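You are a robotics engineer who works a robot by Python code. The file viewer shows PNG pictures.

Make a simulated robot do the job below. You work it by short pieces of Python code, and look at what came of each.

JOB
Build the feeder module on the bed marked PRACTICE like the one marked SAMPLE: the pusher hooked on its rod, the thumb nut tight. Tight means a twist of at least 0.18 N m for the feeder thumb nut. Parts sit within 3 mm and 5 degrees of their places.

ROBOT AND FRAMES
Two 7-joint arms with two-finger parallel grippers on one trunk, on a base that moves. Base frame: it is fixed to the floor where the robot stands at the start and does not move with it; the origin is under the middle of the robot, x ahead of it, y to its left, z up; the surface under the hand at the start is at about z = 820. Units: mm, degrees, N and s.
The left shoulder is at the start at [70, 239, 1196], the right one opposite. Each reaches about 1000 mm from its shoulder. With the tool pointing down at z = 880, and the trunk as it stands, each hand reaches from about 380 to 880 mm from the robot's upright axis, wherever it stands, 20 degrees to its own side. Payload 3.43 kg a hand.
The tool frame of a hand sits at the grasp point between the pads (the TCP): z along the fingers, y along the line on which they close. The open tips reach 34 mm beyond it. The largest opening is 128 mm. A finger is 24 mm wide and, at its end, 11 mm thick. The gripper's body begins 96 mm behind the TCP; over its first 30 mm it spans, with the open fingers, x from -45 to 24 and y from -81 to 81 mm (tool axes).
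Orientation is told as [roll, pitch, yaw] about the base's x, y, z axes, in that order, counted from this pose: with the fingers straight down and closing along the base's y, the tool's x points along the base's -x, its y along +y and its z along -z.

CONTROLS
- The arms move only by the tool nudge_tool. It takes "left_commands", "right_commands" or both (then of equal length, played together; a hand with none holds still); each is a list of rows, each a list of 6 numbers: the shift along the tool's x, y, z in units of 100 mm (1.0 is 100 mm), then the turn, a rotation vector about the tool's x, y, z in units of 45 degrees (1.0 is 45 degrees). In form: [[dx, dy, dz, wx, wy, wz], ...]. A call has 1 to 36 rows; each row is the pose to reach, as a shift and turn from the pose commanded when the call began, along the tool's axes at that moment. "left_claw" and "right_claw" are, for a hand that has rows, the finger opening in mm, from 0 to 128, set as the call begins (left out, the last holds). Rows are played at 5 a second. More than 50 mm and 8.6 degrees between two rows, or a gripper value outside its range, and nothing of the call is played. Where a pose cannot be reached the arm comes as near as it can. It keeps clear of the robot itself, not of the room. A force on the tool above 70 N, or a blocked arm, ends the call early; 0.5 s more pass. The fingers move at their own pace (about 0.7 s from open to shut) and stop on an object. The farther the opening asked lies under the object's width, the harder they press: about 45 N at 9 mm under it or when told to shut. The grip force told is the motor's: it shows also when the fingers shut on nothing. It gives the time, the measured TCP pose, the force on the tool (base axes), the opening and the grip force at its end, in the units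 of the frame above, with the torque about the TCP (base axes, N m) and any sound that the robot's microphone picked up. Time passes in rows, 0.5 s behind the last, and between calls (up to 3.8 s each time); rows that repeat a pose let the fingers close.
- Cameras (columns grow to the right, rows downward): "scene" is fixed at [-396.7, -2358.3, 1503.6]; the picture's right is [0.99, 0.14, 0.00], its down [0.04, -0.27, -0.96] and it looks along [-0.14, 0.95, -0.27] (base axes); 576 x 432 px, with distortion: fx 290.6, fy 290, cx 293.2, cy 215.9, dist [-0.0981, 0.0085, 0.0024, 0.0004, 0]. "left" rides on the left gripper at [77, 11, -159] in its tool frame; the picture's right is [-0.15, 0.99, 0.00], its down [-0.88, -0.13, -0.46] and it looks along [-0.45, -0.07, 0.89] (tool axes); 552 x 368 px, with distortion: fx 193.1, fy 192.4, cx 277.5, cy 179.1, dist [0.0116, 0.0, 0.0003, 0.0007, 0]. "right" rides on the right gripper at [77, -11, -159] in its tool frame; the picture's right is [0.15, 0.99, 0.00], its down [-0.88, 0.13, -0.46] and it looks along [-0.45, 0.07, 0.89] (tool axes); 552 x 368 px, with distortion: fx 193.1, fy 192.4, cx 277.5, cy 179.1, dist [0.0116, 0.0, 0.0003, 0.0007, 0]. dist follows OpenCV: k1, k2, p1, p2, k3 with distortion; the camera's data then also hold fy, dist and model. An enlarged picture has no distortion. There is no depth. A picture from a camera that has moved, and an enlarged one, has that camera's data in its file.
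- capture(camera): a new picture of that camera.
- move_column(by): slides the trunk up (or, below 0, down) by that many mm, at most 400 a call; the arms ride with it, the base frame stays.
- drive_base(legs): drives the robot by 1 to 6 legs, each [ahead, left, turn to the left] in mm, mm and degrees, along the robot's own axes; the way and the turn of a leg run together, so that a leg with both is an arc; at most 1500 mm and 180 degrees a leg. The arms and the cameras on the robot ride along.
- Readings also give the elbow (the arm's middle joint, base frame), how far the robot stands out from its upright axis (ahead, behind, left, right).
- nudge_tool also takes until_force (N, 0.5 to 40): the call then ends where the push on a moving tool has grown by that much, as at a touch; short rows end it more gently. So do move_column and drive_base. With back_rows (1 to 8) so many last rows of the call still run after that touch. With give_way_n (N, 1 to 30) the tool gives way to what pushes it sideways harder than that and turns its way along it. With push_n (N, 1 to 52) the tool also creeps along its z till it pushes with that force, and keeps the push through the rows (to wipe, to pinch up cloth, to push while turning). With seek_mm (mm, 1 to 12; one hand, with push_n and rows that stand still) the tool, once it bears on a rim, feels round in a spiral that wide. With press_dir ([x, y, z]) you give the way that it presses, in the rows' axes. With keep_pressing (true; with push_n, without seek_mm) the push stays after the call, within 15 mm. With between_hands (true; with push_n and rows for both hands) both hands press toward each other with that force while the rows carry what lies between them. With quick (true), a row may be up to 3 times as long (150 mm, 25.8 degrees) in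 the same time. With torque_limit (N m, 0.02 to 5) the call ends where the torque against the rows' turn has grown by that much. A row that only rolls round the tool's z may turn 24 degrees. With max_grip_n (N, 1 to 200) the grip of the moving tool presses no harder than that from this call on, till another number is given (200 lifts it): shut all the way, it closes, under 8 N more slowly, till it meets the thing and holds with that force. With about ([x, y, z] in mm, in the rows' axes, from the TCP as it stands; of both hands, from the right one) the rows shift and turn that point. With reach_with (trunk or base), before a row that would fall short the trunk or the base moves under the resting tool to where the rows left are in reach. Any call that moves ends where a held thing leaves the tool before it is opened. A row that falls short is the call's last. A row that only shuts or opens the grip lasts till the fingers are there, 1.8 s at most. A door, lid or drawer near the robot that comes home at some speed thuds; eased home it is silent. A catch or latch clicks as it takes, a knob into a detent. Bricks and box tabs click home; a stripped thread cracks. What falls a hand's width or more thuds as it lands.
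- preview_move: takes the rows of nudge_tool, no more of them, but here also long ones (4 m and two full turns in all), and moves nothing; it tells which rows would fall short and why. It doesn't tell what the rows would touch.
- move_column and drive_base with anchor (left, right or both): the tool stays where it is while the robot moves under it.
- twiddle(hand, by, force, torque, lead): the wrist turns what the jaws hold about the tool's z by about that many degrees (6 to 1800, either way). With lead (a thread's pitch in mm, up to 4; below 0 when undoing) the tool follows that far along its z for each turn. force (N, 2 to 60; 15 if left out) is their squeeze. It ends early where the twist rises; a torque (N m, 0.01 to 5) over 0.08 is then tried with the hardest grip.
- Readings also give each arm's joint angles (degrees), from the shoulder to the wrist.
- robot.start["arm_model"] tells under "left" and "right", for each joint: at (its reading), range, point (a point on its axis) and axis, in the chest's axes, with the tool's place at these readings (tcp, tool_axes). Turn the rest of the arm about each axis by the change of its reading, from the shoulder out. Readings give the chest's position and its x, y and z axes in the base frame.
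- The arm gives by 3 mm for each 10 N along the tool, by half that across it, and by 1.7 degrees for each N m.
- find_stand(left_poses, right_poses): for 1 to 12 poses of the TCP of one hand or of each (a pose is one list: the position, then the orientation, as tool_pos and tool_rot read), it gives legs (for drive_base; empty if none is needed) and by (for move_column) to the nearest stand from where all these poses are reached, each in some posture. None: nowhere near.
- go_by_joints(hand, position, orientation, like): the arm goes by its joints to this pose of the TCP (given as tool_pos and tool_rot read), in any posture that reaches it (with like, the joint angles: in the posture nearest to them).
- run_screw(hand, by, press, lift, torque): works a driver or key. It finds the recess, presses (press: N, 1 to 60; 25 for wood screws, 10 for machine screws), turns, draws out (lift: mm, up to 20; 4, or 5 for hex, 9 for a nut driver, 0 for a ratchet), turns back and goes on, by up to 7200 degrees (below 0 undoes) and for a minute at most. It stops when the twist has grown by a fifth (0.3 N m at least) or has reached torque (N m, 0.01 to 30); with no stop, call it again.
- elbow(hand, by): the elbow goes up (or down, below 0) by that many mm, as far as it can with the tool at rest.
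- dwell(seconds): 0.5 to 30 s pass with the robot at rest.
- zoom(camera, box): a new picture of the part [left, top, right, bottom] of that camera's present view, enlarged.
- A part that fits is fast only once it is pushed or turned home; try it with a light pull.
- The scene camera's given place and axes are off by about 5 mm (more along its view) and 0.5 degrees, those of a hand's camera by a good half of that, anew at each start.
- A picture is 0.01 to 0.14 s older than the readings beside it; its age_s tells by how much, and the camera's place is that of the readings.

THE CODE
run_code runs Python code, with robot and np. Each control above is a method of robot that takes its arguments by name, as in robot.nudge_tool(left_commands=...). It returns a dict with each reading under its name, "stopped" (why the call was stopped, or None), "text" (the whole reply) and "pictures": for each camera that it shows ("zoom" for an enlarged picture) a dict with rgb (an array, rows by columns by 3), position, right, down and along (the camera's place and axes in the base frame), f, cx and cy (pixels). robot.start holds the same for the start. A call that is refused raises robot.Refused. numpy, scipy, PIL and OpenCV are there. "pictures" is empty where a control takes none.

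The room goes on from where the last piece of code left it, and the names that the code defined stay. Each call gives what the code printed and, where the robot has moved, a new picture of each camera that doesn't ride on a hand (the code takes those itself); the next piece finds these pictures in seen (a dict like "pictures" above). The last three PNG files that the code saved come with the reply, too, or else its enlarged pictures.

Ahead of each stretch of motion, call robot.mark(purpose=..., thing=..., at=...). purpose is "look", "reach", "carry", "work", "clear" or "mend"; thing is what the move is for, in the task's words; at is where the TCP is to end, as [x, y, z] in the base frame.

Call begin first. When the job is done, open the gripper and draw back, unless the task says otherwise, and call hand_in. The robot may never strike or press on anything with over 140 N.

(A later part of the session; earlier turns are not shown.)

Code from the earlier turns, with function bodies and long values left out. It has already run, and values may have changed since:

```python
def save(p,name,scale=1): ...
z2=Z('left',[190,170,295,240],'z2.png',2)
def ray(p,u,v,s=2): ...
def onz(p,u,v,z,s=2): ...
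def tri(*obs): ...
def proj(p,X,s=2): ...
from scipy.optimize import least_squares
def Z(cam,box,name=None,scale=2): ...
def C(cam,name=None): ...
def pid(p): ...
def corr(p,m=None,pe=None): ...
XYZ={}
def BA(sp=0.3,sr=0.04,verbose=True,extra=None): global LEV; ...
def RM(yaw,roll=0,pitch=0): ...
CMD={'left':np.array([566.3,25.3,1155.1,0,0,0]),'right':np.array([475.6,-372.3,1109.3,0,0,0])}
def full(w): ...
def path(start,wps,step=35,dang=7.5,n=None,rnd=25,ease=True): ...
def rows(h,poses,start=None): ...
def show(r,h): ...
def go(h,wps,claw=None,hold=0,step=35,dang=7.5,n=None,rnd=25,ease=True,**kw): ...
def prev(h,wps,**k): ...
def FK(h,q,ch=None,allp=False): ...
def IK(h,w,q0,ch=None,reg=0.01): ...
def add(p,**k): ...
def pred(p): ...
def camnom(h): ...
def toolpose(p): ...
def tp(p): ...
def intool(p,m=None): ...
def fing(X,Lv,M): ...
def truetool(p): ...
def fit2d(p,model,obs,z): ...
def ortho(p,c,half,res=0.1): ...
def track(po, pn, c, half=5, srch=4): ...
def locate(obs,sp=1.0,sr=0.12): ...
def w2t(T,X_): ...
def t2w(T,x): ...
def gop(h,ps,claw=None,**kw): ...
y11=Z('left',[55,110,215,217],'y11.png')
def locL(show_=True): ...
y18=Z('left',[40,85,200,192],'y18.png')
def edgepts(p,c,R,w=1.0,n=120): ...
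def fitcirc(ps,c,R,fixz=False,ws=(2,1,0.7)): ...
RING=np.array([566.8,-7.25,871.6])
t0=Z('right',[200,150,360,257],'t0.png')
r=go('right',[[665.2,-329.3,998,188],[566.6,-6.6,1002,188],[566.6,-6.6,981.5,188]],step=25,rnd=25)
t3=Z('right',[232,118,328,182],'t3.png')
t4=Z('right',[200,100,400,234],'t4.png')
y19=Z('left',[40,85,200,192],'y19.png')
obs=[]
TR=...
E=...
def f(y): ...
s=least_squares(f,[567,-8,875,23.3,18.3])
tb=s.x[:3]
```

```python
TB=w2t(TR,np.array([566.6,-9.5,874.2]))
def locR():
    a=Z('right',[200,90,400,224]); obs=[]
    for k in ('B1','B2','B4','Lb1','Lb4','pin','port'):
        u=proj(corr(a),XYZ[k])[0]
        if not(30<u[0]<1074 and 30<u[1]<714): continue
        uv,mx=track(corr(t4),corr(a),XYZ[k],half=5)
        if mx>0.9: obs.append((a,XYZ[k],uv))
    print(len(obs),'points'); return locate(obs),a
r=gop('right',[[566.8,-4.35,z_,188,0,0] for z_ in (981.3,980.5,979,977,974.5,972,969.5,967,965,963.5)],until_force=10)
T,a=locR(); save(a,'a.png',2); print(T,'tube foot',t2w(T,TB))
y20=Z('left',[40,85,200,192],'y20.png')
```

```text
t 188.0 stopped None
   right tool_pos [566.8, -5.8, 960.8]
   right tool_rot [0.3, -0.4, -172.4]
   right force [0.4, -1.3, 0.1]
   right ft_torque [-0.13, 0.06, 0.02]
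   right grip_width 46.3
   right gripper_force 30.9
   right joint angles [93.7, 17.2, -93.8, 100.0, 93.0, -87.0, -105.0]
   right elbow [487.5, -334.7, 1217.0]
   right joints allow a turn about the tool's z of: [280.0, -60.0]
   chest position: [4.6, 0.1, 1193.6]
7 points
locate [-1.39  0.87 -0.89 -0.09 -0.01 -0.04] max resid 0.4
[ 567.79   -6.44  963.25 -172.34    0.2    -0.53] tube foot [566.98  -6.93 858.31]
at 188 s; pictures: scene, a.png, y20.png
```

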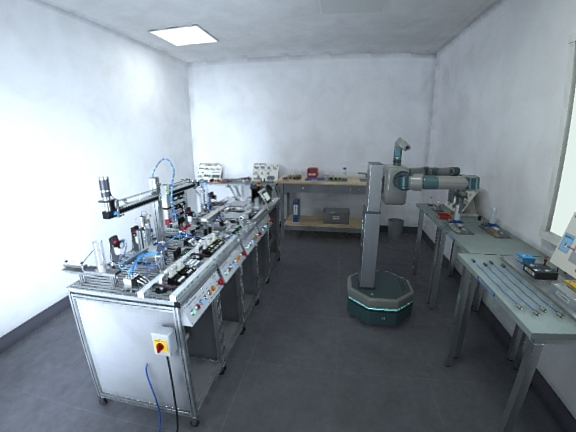

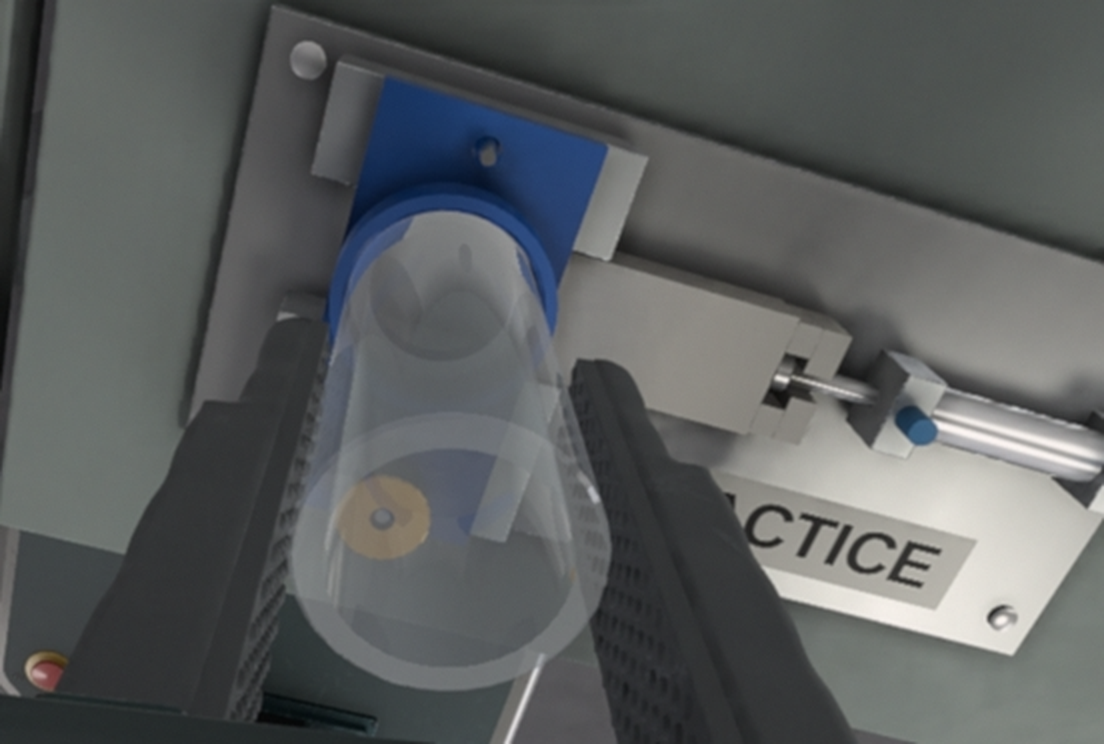

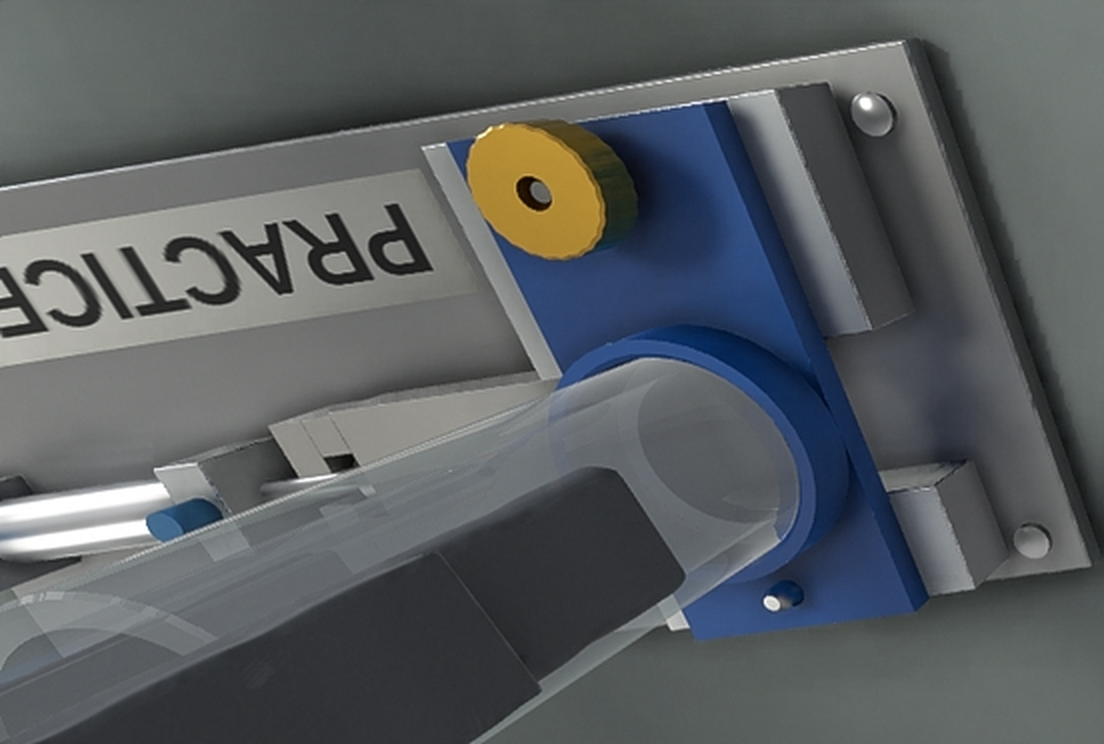

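```python
robot.mark(purpose='work',thing='clear magazine tube of the feeder module',at=[567.5,-6.7,961.5])
r=gop('right',[[566.8,-4.55,z_,188,0,0] for z_ in (962.5,961.3,960.2,959.2,959.2)],until_force=16)
T,a=locR(); print(T,'tube foot',t2w(T,TB))
y20=Z('left',[40,85,200,192],'y20.png')
s5=Z('scene',[440,195,510,247],'s5.png')
```

```text
t 189.1 stopped None
   right tool_pos [566.5, -6.3, 960.4]
   right tool_rot [0.1, -0.2, -172.4]
   right force [-0.2, -2.5, 9.0]
   right ft_torque [-0.07, 0.0, 0.01]
   right grip_width 46.3
   right gripper_force 31.0
   right joint angles [93.5, 17.3, -93.7, 100.1, 92.8, -86.9, -105.1]
   right elbow [486.1, -335.3, 1217.4]
   right joints allow a turn about the tool's z of: [280.0, -60.0]
   chest position: [5.0, 0.6, 1194.4]
7 points
locate [ 0.58  0.45  0.18 -0.03  0.06 -0.  ] max resid 0.4
[ 567.56   -6.6   962.93 -172.34    0.05   -0.35] tube foot [567.03  -6.78 857.99]
at 189 s; pictures: scene, y20.png, s5.png
```

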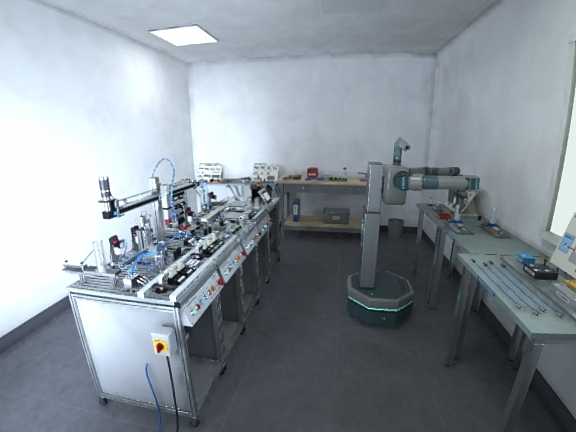

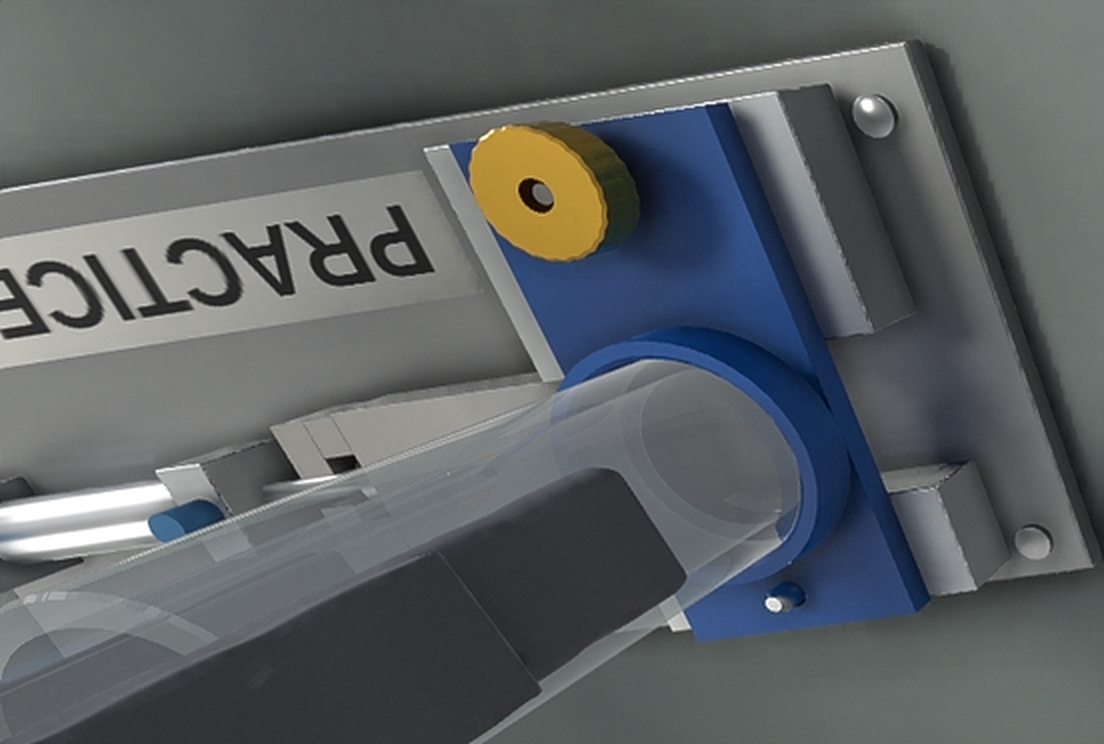

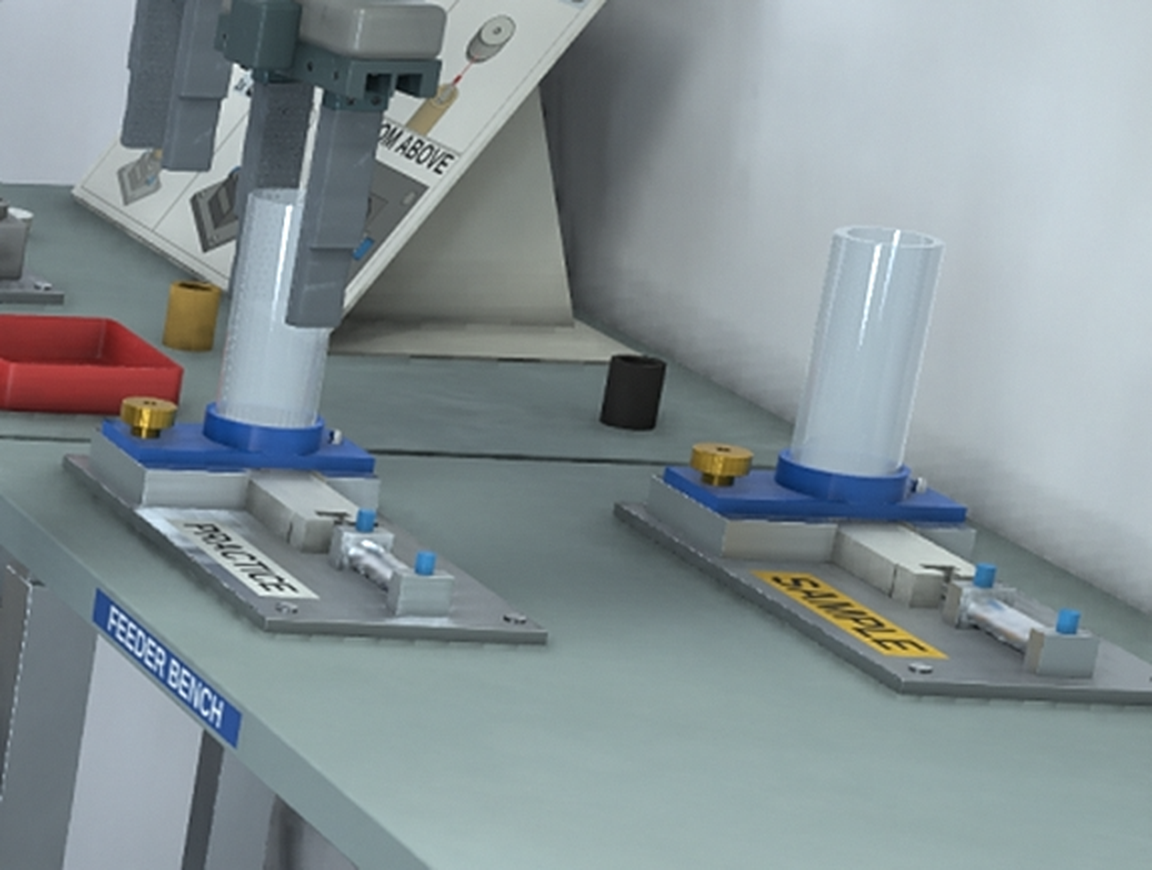

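```python
def zat(p,u,v,xy):
    o,d=ray(corr(p),u,v); s_=np.dot(np.array(xy)-o[:2],d[:2])/np.dot(d[:2],d[:2]); return o+s_*d
zs=zat(s5,888,238,[826.4,-58.8]); print('sample tube top',zs,'practice',t2w(T,TB)[2]+134.5)
if abs(zs[2]-992.4)<2.5:
    robot.mark(purpose='clear',thing='clear magazine tube of the feeder module',at=[520,-200,1075])
    c0=np.array([566.8,-4.7,962,188,0,0])
    r=gop('right',[c0,c0,c0]+list(path(c0,[[566.8,-4.7,1068,188],[520,-200,1075,170]],step=30,rnd=22)),claw=90,max_grip_n=200)
    s6=Z('scene',[440,195,510,247],'s6.png')
    y21=Z('left',[0,70,220,217],'y21.png')
    pr7=C('right','r.png')
```

```text
sample tube top [825.42 -58.28 991.66] practice 992.4885758961287
t 193.3 stopped None
   right tool_pos [519.2, -201.9, 1075.1]
   right tool_rot [0.1, -0.3, 169.9]
   right force [0.6, -0.5, -0.8]
   right ft_torque [0.01, -0.04, 0.03]
   right grip_width 90.3
   right gripper_force 0.1
   right joint angles [104.7, 44.1, -89.4, 117.1, 104.4, -94.9, -96.2]
   right elbow [389.4, -515.7, 1276.1]
   right joints allow a turn about the tool's z of: [290.0, -70.0]
   chest position: [5.0, 0.8, 1193.8]
at 193 s; pictures: scene, s6.png, y21.png, r.png
```

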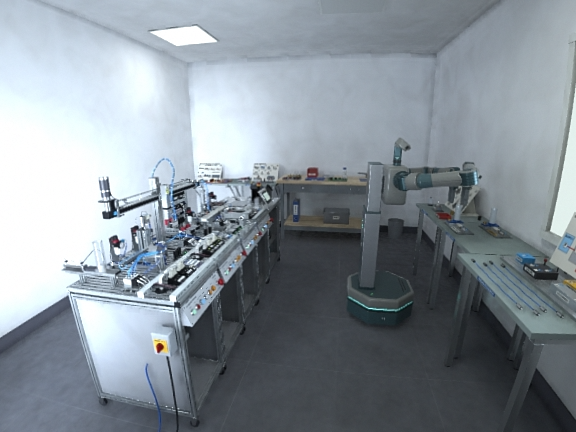

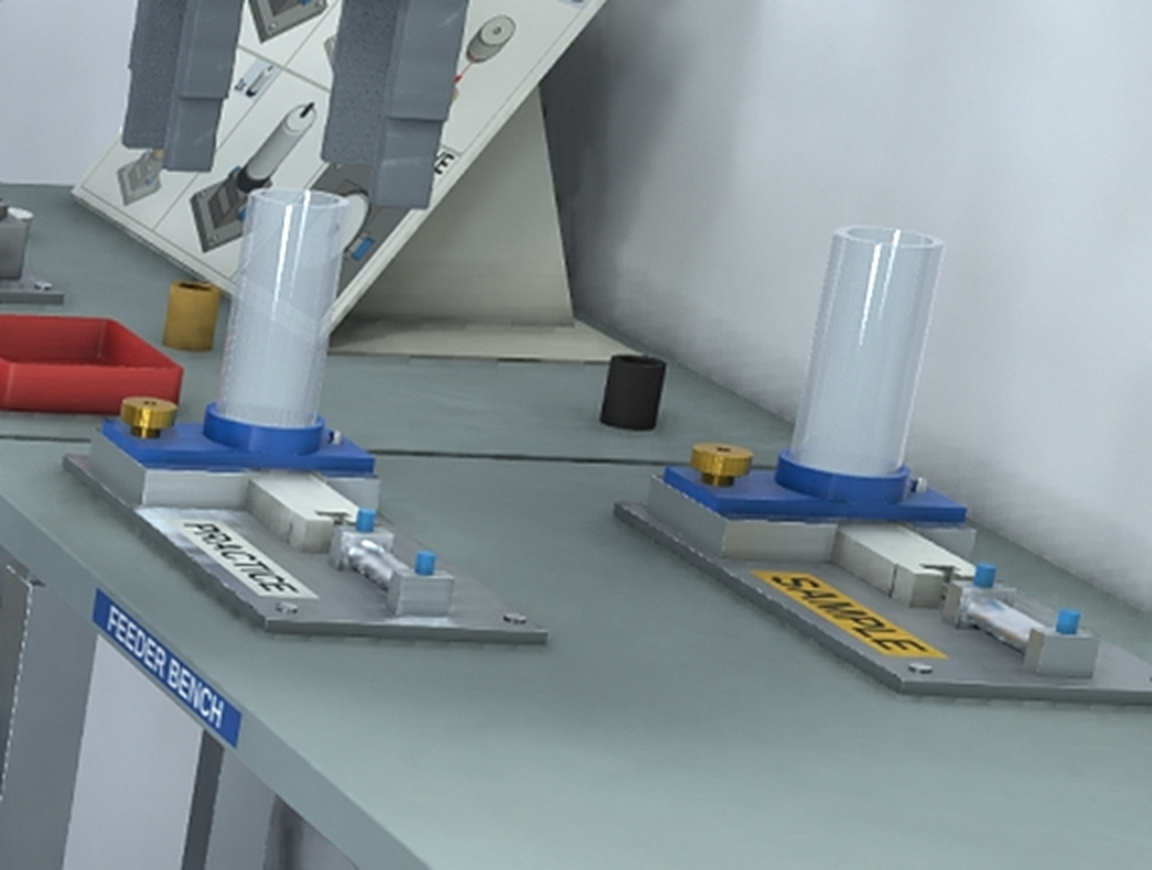

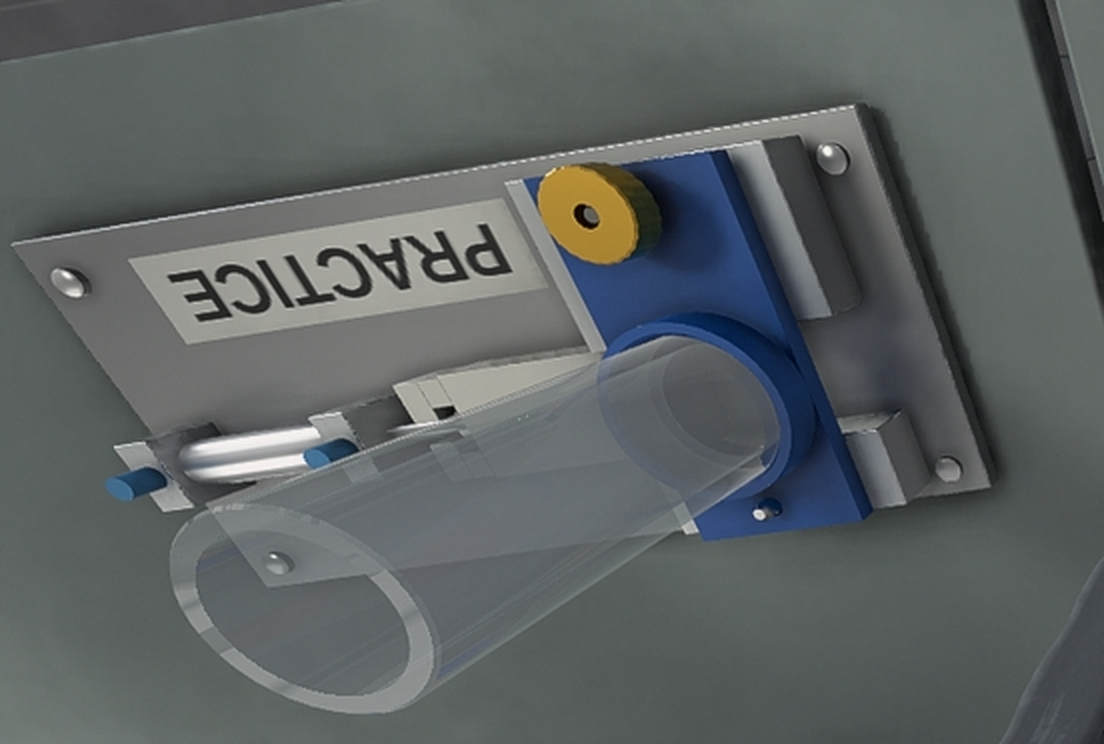

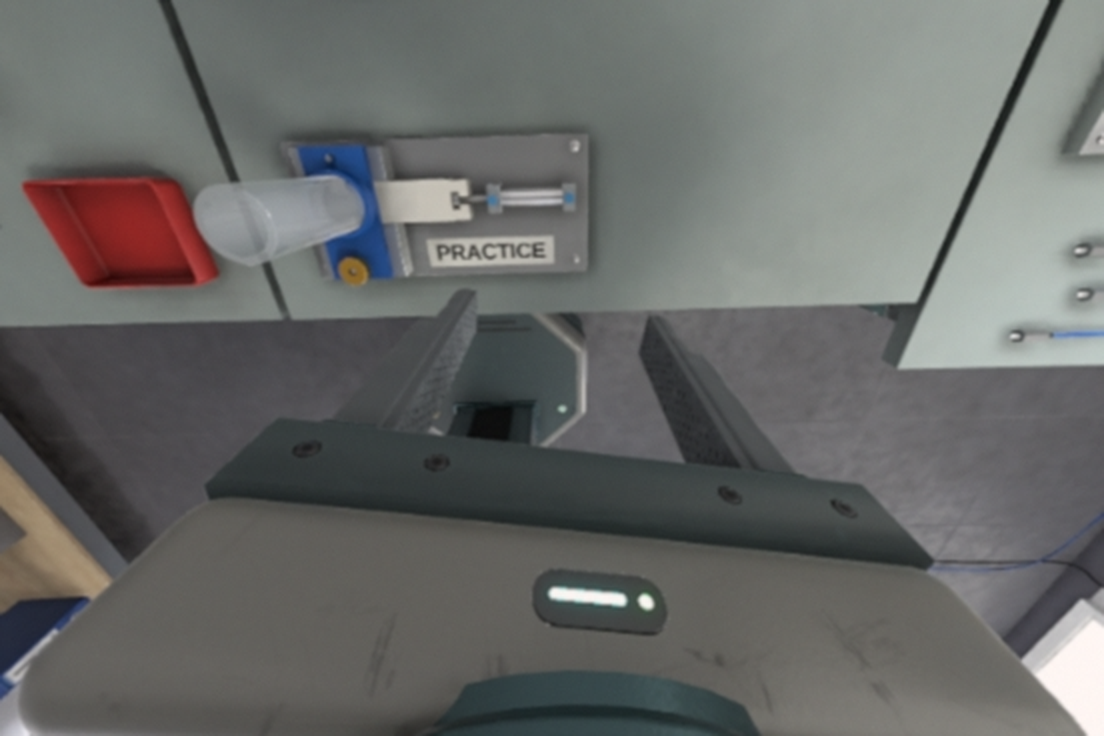

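```python
print('practice tube top',zat(s6,298,200,RING[:2]),'sample',zs)
x26=Z('right',[180,65,300,145],'x26.png')
# pusher's hooked end against the block corner, sample and practice
c=corr(z2); ps_=onz(c,358,451,846.5)-onz(c,606,421,849.4)
c=corr(y18); pp_=onz(c,271,425,846.5)-XYZ['A4']
print('pusher end from block corner: sample',ps_,'practice',pp_)
c=corr(y11); print('holder corner from block corner: sample',onz(c,680,401,857.5)-onz(c,797,423,849.4),'practice',onz(corr(y18),706,105,857.5)-XYZ['A2'])
```

```text
practice tube top [566.16  -6.99 990.56] sample [825.42 -58.28 991.66]
pusher end from block corner: sample [  1.4  -71.54  -2.9 ] practice [  0.64 -71.79  -2.87]
holder corner from block corner: sample [  0.14 -11.66   8.1 ] practice [  0.79 -11.53   8.13]
at 193 s; pictures: x26.png
```

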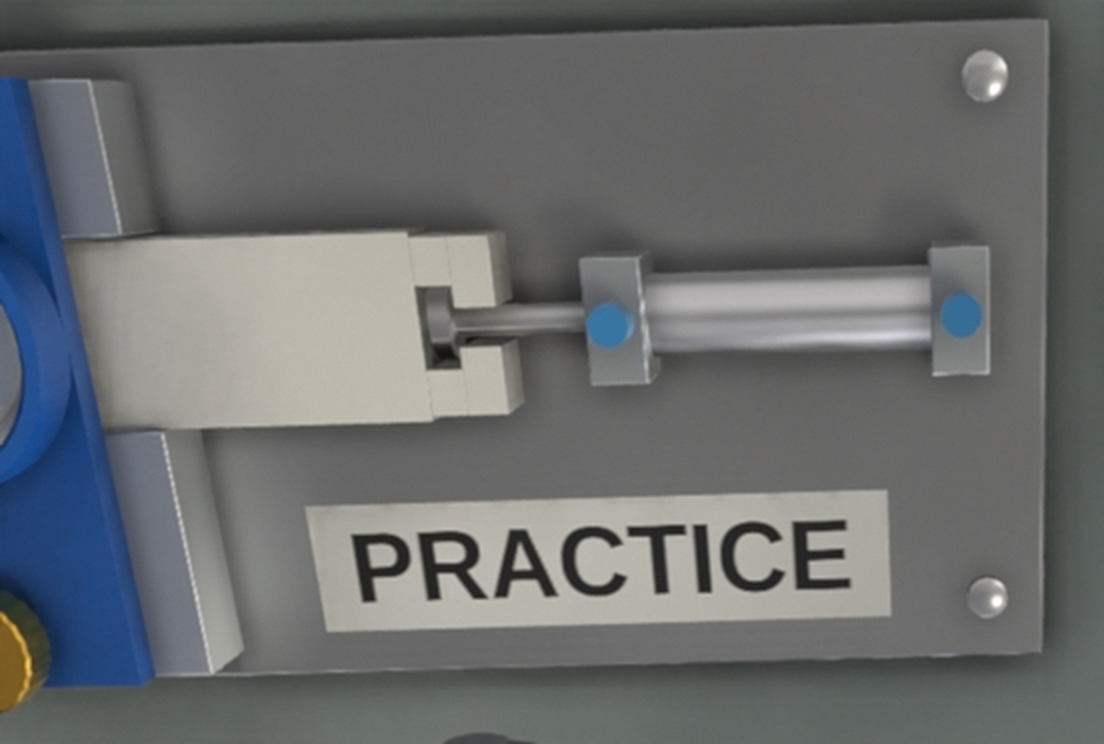

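Request:
hand_in()

```text
Handed in.
```

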